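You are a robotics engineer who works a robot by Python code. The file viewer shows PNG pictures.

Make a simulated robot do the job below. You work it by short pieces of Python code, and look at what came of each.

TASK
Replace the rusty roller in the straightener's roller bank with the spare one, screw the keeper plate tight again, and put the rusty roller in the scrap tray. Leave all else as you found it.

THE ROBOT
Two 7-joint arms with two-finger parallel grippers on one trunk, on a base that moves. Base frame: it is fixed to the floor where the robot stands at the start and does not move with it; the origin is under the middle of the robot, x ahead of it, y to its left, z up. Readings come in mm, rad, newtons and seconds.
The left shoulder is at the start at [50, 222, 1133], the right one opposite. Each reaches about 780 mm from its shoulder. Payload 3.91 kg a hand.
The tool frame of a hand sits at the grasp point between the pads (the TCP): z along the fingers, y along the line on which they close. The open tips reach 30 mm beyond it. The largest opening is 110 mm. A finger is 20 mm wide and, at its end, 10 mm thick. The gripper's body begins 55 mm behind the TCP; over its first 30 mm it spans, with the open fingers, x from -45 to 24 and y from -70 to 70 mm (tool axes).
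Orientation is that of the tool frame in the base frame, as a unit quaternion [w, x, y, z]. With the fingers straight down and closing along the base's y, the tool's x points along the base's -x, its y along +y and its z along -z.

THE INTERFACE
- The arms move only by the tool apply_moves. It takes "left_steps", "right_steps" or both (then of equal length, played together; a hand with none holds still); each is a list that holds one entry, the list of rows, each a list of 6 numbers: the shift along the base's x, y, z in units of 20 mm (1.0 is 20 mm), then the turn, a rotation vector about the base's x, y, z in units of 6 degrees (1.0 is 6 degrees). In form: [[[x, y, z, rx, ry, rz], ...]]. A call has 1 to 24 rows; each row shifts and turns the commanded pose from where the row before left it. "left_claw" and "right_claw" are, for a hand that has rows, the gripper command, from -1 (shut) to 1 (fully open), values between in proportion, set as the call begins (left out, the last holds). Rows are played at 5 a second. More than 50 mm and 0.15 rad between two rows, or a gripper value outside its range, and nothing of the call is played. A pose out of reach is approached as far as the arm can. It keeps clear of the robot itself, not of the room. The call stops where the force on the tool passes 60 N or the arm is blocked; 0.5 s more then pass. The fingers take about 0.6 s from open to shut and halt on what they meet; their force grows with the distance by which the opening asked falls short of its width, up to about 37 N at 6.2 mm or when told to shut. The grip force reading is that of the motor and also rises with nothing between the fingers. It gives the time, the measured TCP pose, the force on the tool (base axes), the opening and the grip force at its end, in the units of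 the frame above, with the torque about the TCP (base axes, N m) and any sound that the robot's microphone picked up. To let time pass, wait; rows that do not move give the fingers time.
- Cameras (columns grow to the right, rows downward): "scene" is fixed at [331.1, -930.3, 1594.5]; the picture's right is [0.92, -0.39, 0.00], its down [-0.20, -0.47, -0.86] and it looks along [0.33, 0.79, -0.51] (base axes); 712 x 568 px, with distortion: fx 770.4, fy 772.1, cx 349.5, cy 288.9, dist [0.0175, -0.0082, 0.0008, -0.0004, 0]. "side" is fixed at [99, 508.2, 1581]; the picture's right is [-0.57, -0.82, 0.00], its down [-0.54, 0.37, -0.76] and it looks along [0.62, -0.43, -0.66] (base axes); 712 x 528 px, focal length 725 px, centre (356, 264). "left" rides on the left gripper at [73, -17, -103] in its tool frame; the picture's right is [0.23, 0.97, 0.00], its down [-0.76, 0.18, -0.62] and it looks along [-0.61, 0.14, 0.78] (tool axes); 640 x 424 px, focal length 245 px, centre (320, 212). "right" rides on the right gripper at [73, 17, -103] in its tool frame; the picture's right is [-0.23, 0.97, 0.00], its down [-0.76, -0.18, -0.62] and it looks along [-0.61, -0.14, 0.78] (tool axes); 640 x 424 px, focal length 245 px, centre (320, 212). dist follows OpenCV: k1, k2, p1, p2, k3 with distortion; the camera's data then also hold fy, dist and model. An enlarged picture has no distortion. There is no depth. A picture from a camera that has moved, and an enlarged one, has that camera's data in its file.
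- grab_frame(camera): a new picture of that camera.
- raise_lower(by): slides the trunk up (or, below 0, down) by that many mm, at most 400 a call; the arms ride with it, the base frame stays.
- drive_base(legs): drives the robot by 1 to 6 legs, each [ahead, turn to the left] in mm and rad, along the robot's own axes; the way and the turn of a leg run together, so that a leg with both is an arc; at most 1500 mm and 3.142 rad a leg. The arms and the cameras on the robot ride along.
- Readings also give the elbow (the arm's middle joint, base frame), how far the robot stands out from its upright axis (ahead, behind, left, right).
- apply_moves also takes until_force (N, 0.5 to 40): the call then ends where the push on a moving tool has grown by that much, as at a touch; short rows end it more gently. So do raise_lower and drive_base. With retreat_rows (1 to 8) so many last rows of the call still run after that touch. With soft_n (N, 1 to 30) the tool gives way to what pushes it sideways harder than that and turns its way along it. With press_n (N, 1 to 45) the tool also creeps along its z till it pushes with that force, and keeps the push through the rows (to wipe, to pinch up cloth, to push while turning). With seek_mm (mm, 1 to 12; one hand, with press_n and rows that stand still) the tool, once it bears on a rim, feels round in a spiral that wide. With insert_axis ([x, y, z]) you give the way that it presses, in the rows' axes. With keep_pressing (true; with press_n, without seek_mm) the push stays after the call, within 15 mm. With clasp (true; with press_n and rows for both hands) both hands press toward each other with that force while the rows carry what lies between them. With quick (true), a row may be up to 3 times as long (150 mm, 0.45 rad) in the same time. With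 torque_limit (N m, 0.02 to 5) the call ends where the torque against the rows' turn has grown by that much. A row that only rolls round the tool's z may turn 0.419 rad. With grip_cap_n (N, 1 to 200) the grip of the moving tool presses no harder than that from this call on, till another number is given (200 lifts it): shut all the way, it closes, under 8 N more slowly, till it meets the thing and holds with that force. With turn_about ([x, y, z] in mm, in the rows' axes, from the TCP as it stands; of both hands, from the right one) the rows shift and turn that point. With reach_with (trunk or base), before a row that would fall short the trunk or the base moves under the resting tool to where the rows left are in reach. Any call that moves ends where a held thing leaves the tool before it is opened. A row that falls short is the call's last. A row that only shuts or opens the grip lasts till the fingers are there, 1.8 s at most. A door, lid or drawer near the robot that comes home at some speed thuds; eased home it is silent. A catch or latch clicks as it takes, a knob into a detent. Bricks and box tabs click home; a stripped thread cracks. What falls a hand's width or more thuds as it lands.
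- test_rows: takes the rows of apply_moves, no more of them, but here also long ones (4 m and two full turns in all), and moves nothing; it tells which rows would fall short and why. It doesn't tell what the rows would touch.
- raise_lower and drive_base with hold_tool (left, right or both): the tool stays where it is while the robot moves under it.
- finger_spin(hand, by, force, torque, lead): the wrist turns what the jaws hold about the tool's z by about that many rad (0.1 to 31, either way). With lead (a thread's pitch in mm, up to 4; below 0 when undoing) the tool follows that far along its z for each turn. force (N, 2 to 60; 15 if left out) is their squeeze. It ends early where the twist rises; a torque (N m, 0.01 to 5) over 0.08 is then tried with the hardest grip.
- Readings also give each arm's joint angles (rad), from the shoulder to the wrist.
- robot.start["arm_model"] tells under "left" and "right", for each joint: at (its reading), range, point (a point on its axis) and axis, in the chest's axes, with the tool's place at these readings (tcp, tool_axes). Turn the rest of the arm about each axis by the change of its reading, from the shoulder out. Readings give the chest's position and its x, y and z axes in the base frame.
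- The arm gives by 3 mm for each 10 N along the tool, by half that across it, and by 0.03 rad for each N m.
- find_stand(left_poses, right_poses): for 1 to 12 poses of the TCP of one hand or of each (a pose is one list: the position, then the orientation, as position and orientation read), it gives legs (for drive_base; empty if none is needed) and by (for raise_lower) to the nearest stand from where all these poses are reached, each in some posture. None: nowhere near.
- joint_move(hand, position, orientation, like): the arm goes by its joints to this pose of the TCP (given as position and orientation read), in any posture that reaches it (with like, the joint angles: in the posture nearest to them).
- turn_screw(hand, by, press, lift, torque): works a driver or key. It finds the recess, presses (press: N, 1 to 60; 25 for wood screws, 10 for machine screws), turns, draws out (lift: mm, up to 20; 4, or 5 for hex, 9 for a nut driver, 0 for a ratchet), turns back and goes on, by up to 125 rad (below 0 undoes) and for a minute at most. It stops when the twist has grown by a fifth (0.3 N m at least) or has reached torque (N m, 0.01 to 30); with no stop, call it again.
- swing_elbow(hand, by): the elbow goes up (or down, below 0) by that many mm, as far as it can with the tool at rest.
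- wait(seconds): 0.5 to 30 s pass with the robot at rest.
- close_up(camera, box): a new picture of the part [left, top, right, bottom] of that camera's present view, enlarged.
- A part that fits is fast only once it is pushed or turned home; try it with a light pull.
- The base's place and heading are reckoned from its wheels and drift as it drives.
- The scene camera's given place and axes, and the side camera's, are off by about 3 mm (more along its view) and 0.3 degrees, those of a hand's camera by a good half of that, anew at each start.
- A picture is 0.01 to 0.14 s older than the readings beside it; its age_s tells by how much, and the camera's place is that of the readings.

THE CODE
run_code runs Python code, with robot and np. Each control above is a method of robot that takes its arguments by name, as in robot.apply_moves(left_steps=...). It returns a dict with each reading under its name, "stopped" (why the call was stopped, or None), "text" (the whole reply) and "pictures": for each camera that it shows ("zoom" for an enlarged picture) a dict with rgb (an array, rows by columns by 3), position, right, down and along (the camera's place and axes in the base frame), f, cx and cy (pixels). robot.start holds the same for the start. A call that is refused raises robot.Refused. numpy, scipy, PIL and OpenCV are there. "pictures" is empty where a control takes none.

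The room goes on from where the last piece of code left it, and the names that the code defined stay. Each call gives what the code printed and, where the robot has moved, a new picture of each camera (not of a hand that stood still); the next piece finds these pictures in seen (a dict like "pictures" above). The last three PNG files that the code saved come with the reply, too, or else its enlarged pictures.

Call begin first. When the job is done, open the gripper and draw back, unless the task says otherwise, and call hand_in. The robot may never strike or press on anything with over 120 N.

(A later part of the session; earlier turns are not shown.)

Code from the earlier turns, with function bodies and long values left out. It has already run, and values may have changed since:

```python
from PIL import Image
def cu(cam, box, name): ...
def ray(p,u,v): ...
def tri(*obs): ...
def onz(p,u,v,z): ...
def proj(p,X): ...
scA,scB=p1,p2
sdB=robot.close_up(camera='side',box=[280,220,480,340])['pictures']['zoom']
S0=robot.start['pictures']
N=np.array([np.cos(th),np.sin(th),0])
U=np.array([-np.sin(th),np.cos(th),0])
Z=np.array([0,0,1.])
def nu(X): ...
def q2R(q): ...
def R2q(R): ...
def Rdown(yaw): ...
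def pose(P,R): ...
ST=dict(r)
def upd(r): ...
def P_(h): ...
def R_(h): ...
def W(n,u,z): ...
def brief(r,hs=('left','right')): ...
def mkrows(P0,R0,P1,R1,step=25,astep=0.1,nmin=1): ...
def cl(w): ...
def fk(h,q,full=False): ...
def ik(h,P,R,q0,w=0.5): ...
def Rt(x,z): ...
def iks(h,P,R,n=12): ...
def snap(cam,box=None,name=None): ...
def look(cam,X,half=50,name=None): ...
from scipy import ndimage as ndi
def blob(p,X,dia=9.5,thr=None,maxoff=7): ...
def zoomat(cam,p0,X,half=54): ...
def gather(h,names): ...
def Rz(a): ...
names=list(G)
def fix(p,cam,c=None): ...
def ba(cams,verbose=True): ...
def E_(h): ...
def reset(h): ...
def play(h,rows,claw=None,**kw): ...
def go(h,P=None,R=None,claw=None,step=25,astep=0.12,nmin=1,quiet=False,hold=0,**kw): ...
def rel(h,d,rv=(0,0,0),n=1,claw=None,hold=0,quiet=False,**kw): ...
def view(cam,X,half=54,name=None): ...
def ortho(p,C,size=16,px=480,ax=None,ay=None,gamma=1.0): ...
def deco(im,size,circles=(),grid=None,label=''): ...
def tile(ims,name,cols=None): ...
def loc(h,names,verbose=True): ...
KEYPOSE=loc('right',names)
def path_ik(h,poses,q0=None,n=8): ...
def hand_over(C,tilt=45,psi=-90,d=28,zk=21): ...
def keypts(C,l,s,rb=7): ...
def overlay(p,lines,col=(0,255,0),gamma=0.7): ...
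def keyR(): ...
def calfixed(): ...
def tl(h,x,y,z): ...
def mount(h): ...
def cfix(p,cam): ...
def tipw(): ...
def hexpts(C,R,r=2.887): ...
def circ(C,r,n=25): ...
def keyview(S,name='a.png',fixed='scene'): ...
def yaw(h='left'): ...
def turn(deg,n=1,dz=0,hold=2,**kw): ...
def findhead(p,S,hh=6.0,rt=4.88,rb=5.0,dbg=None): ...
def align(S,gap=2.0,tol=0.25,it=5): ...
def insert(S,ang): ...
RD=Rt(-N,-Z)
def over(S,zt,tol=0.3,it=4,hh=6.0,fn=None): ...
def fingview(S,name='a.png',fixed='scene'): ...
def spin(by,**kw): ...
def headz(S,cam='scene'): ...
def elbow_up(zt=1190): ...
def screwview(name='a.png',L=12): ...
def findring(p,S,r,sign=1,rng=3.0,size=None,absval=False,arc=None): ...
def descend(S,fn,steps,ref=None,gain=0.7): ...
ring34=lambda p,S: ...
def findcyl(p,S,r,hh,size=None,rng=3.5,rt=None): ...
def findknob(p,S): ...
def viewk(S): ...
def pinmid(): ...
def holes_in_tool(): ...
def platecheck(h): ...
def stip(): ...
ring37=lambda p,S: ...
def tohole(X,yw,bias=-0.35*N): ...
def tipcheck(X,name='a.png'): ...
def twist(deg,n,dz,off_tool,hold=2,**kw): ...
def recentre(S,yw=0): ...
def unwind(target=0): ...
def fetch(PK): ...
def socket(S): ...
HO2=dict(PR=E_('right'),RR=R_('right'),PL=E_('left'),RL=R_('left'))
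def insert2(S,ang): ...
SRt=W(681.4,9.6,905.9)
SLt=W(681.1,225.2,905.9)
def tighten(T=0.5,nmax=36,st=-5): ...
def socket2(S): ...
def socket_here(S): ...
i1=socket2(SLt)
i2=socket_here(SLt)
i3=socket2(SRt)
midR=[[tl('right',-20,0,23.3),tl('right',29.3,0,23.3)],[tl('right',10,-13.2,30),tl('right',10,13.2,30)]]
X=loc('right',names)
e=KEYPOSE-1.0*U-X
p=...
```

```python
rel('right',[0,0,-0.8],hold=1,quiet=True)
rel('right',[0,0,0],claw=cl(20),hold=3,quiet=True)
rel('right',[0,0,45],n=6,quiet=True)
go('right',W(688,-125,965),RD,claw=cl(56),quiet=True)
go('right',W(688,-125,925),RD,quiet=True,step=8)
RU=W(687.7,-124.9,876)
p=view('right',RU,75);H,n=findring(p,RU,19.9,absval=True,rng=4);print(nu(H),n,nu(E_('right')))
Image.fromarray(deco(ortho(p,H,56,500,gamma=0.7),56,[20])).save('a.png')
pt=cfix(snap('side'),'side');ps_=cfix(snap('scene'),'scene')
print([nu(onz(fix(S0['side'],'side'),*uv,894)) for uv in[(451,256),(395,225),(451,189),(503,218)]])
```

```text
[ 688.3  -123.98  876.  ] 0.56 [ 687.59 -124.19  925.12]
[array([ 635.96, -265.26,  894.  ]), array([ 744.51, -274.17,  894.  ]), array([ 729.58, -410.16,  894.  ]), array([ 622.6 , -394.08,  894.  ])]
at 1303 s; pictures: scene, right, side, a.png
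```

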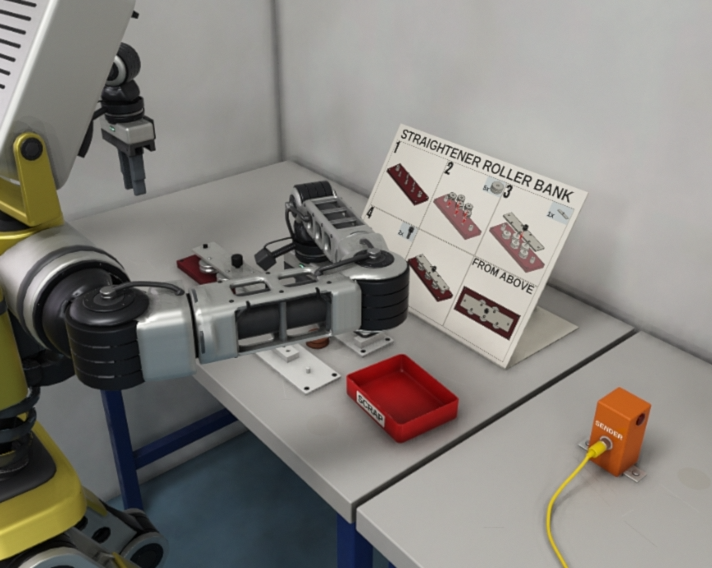

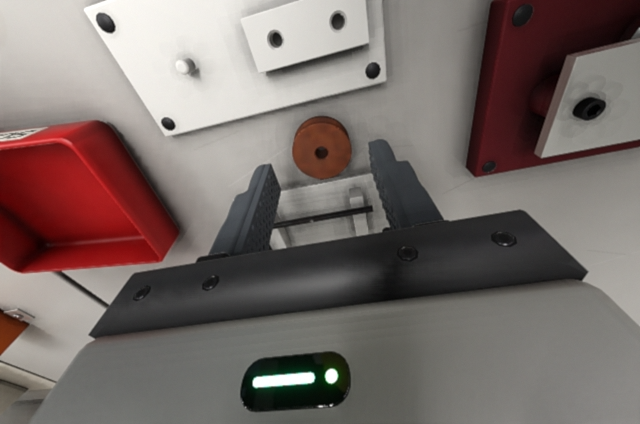

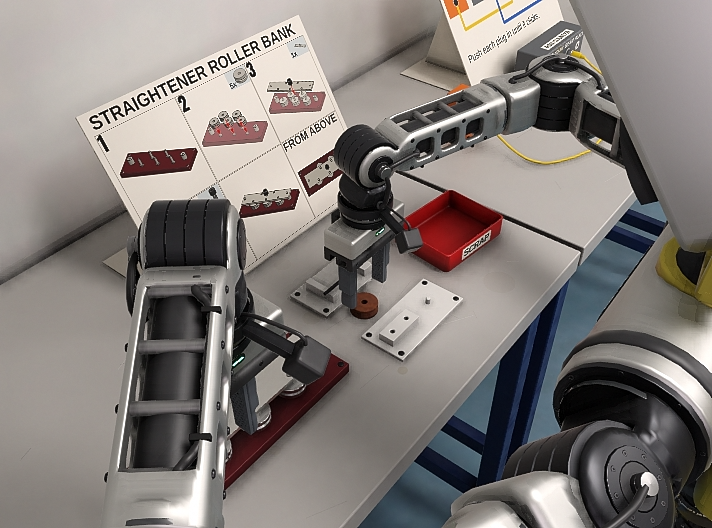

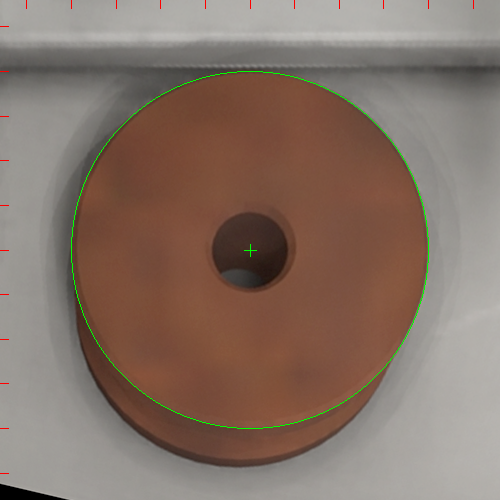

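```python
go('right',W(688,-124.4,891.8),RD,step=5,until_force=4,quiet=True)
rel('right',[0,0,0],claw=cl(45),hold=1,quiet=True)
r=rel('right',[0,0,0],claw=-1,hold=4)
assert 36<ST['right_width']<42
go('right',W(688,-124.4,940),RD,step=8,quiet=True)
go('right',W(683,-336,940),RD,step=12,quiet=True)
go('right',W(683,-336,903),RD,step=6,until_force=5,quiet=True)
r=rel('right',[0,0,-14],n=16,until_force=3.5)
if E_('right')[2]<900:
    rel('right',[0,0,0.4],claw=cl(52),hold=3,quiet=True)
    rel('right',[0,0,70],n=9,quiet=True)
    p=view('right',W(683,-336,870),150,'a.png')
```

```text
t=1306.6 stopped=None
 right nu=[ 687.72 -125.88  891.3 ] F=[ 0.56 -0.58  0.2 ] T=[ 0.04 -0.    0.03] w=38.9 g=36.9 q=[ 1.5   0.39 -1.64  1.61 -1.65  1.48 -1.9 ]
 >> right joints allow a turn about the tool's z of: [4.887, -1.047]
  est [ 687.94 -124.81  891.7 ]
t=1317.2 stopped=stopped in row 11 (right hand): the force on the tool changed by as much as was asked; the commanded pose now lies on the row's line, as far along as the tool got
 right nu=[ 682.94 -336.48  894.7 ] F=[0.34 0.11 0.  ] T=[-0.02 -0.    0.01] w=38.9 g=36.8 q=[ 1.48  0.99 -1.61  1.8  -1.65  1.47 -2.32]
 >> right joints allow a turn about the tool's z of: [5.236, -0.698]
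 >> stopped in row 11 (right hand): the force on the tool changed by as much as was asked; the commanded pose now lies on the row's line, as far along as the tool got
  est [ 682.94 -336.48  894.7 ]
at 1321 s; pictures: scene, right, side, a.png
```

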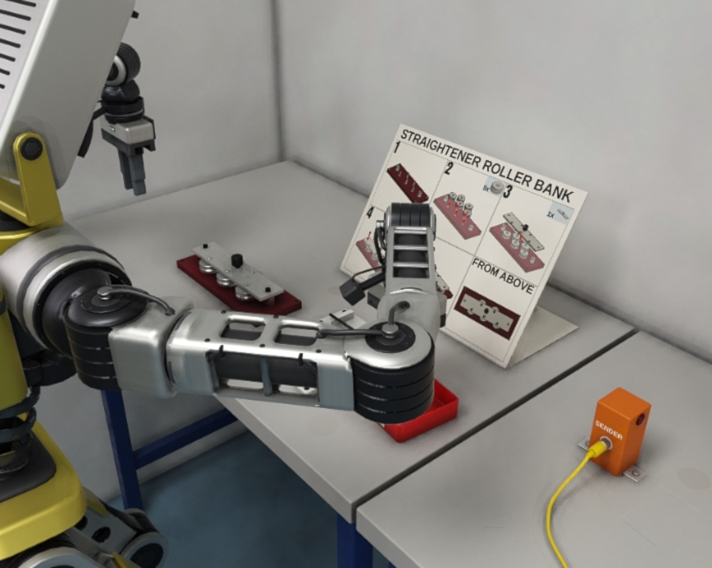

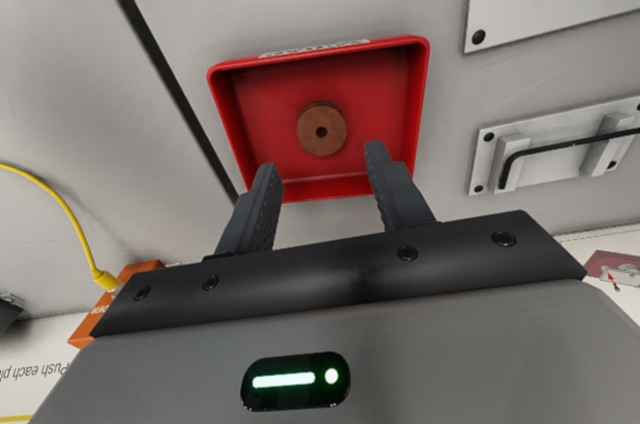

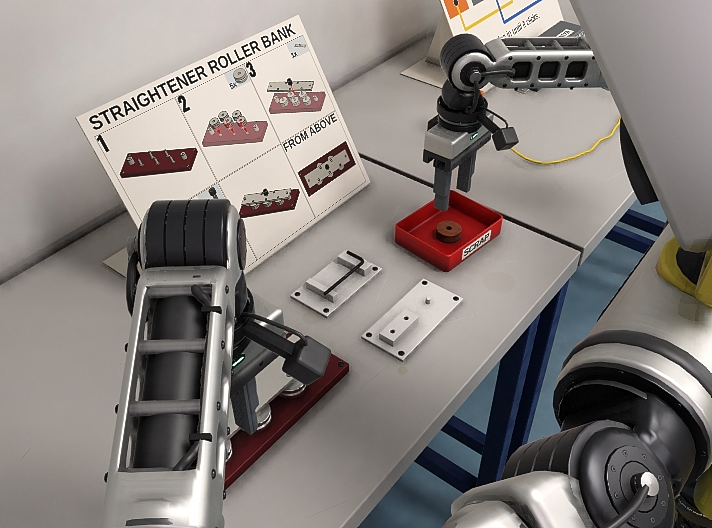

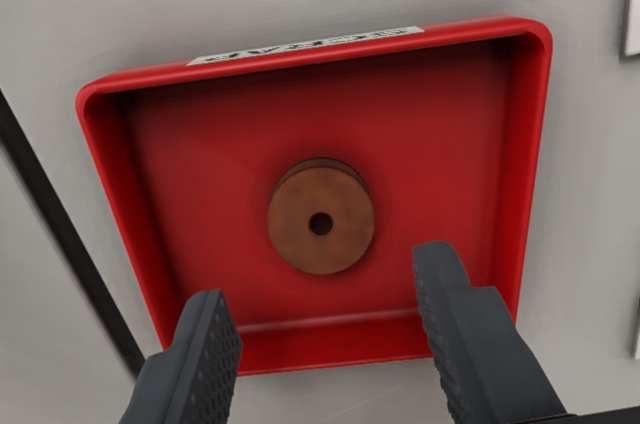

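```python
go('right',W(640,-380,1060),Rz(-45)@RD,quiet=True,claw=1)
go('right',W(520,-420,1070),Rt(U,-Z),quiet=True)
go('left',W(560,350,1090),RD,quiet=True,claw=1)
r=upd(robot.wait(seconds=2));brief(r)
a=snap('scene',[165,225,315,345]);b=snap('side',[280,220,480,340])
tile([scA['rgb'],a['rgb']],'a.png');tile([sdB['rgb'],b['rgb']],'b.png')
```

```text
t=1327.7 stopped=None
 left nu=[ 558.56  350.47 1089.6 ] F=[-0.52 -0.68 -0.1 ] T=[ 0.01 -0.01  0.02] w=110.1 g=0.0 q=[ 2.14  1.5  -1.66  1.91  1.78 -2.    0.43]
 right nu=[ 519.21 -420.19 1069.8 ] F=[ 0.38 -0.11  0.1 ] T=[ 0.01 -0.    0.  ] w=109.9 g=0.0 q=[ 1.83  1.55 -1.32  2.26 -1.23  1.95 -0.78]
at 1328 s; pictures: scene, right, left, side, a.png, b.png
```

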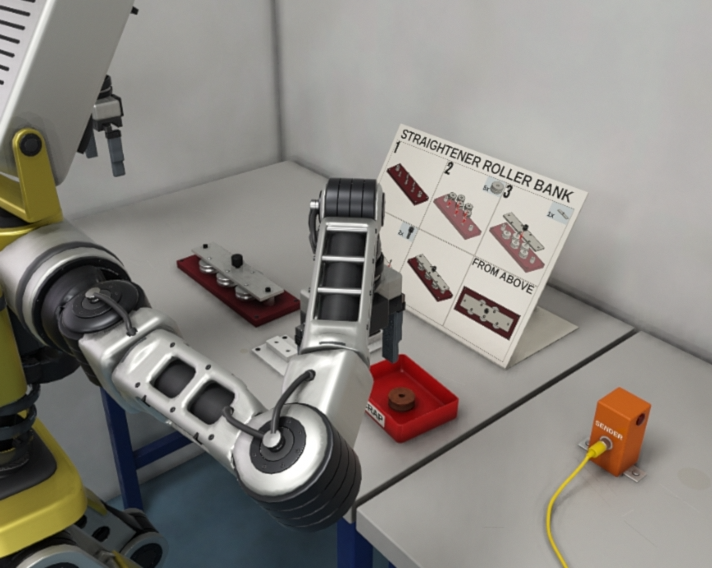

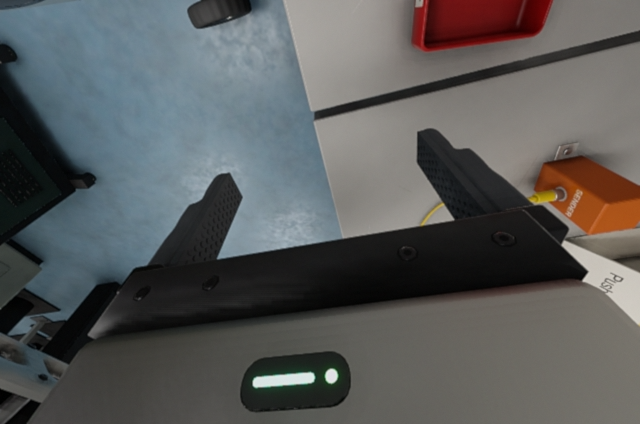

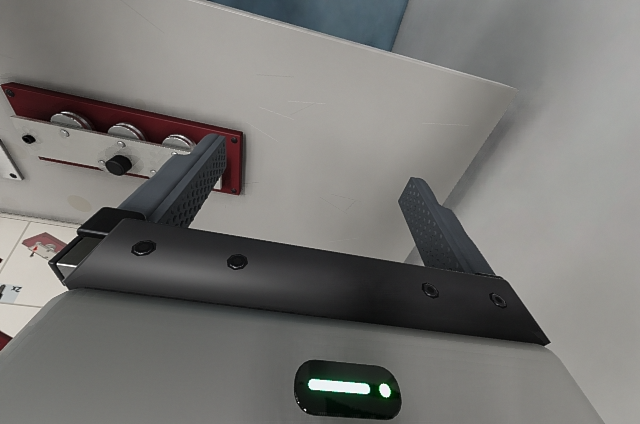

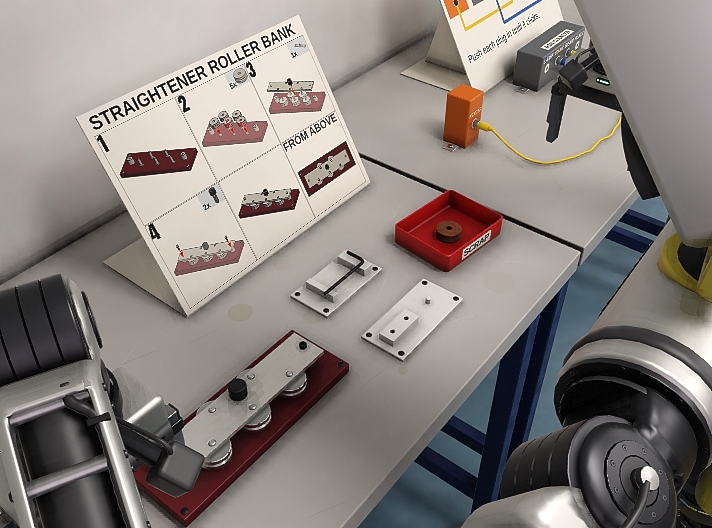

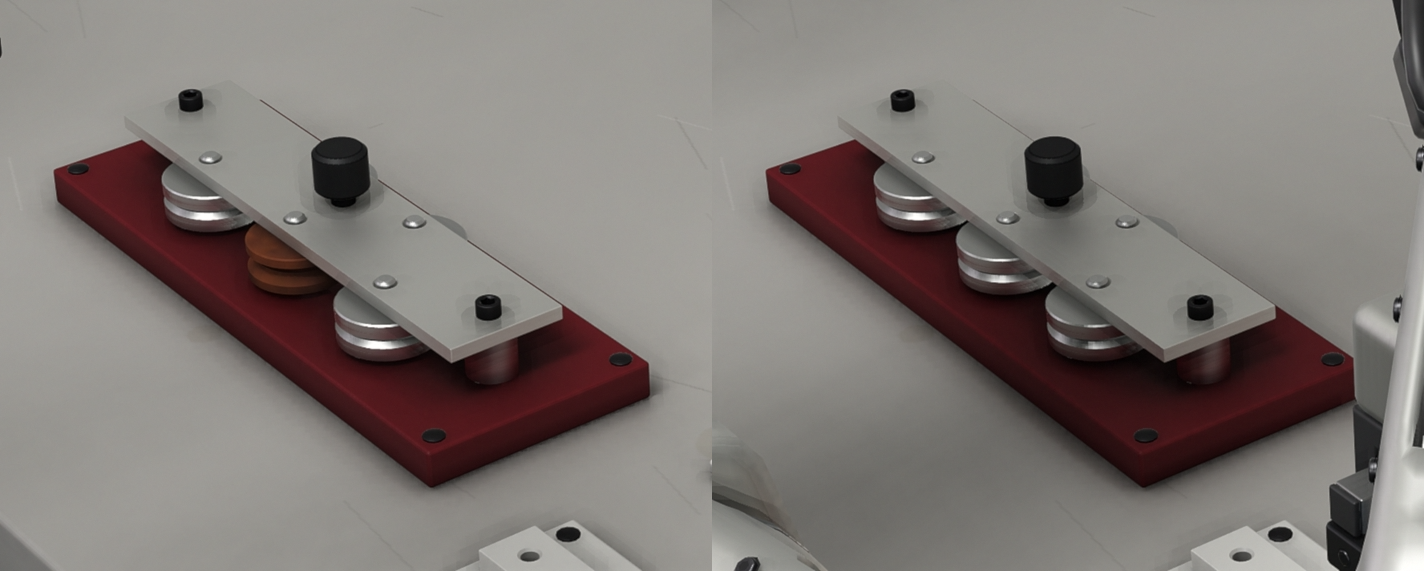

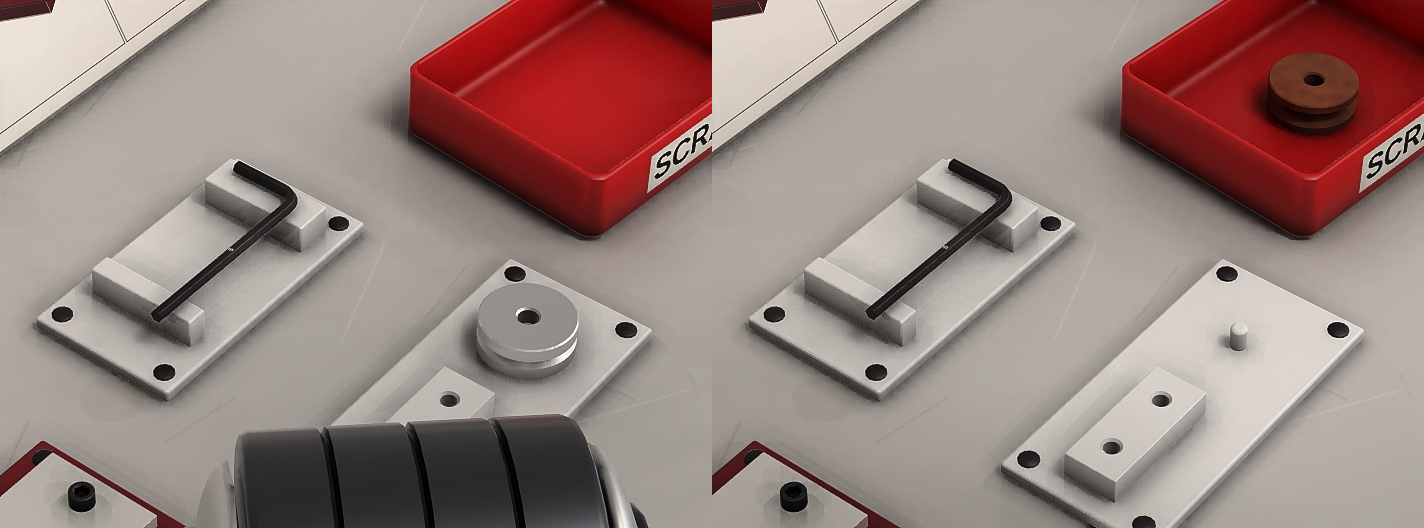

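Request:
hand_in()

```text
Handed in.
```

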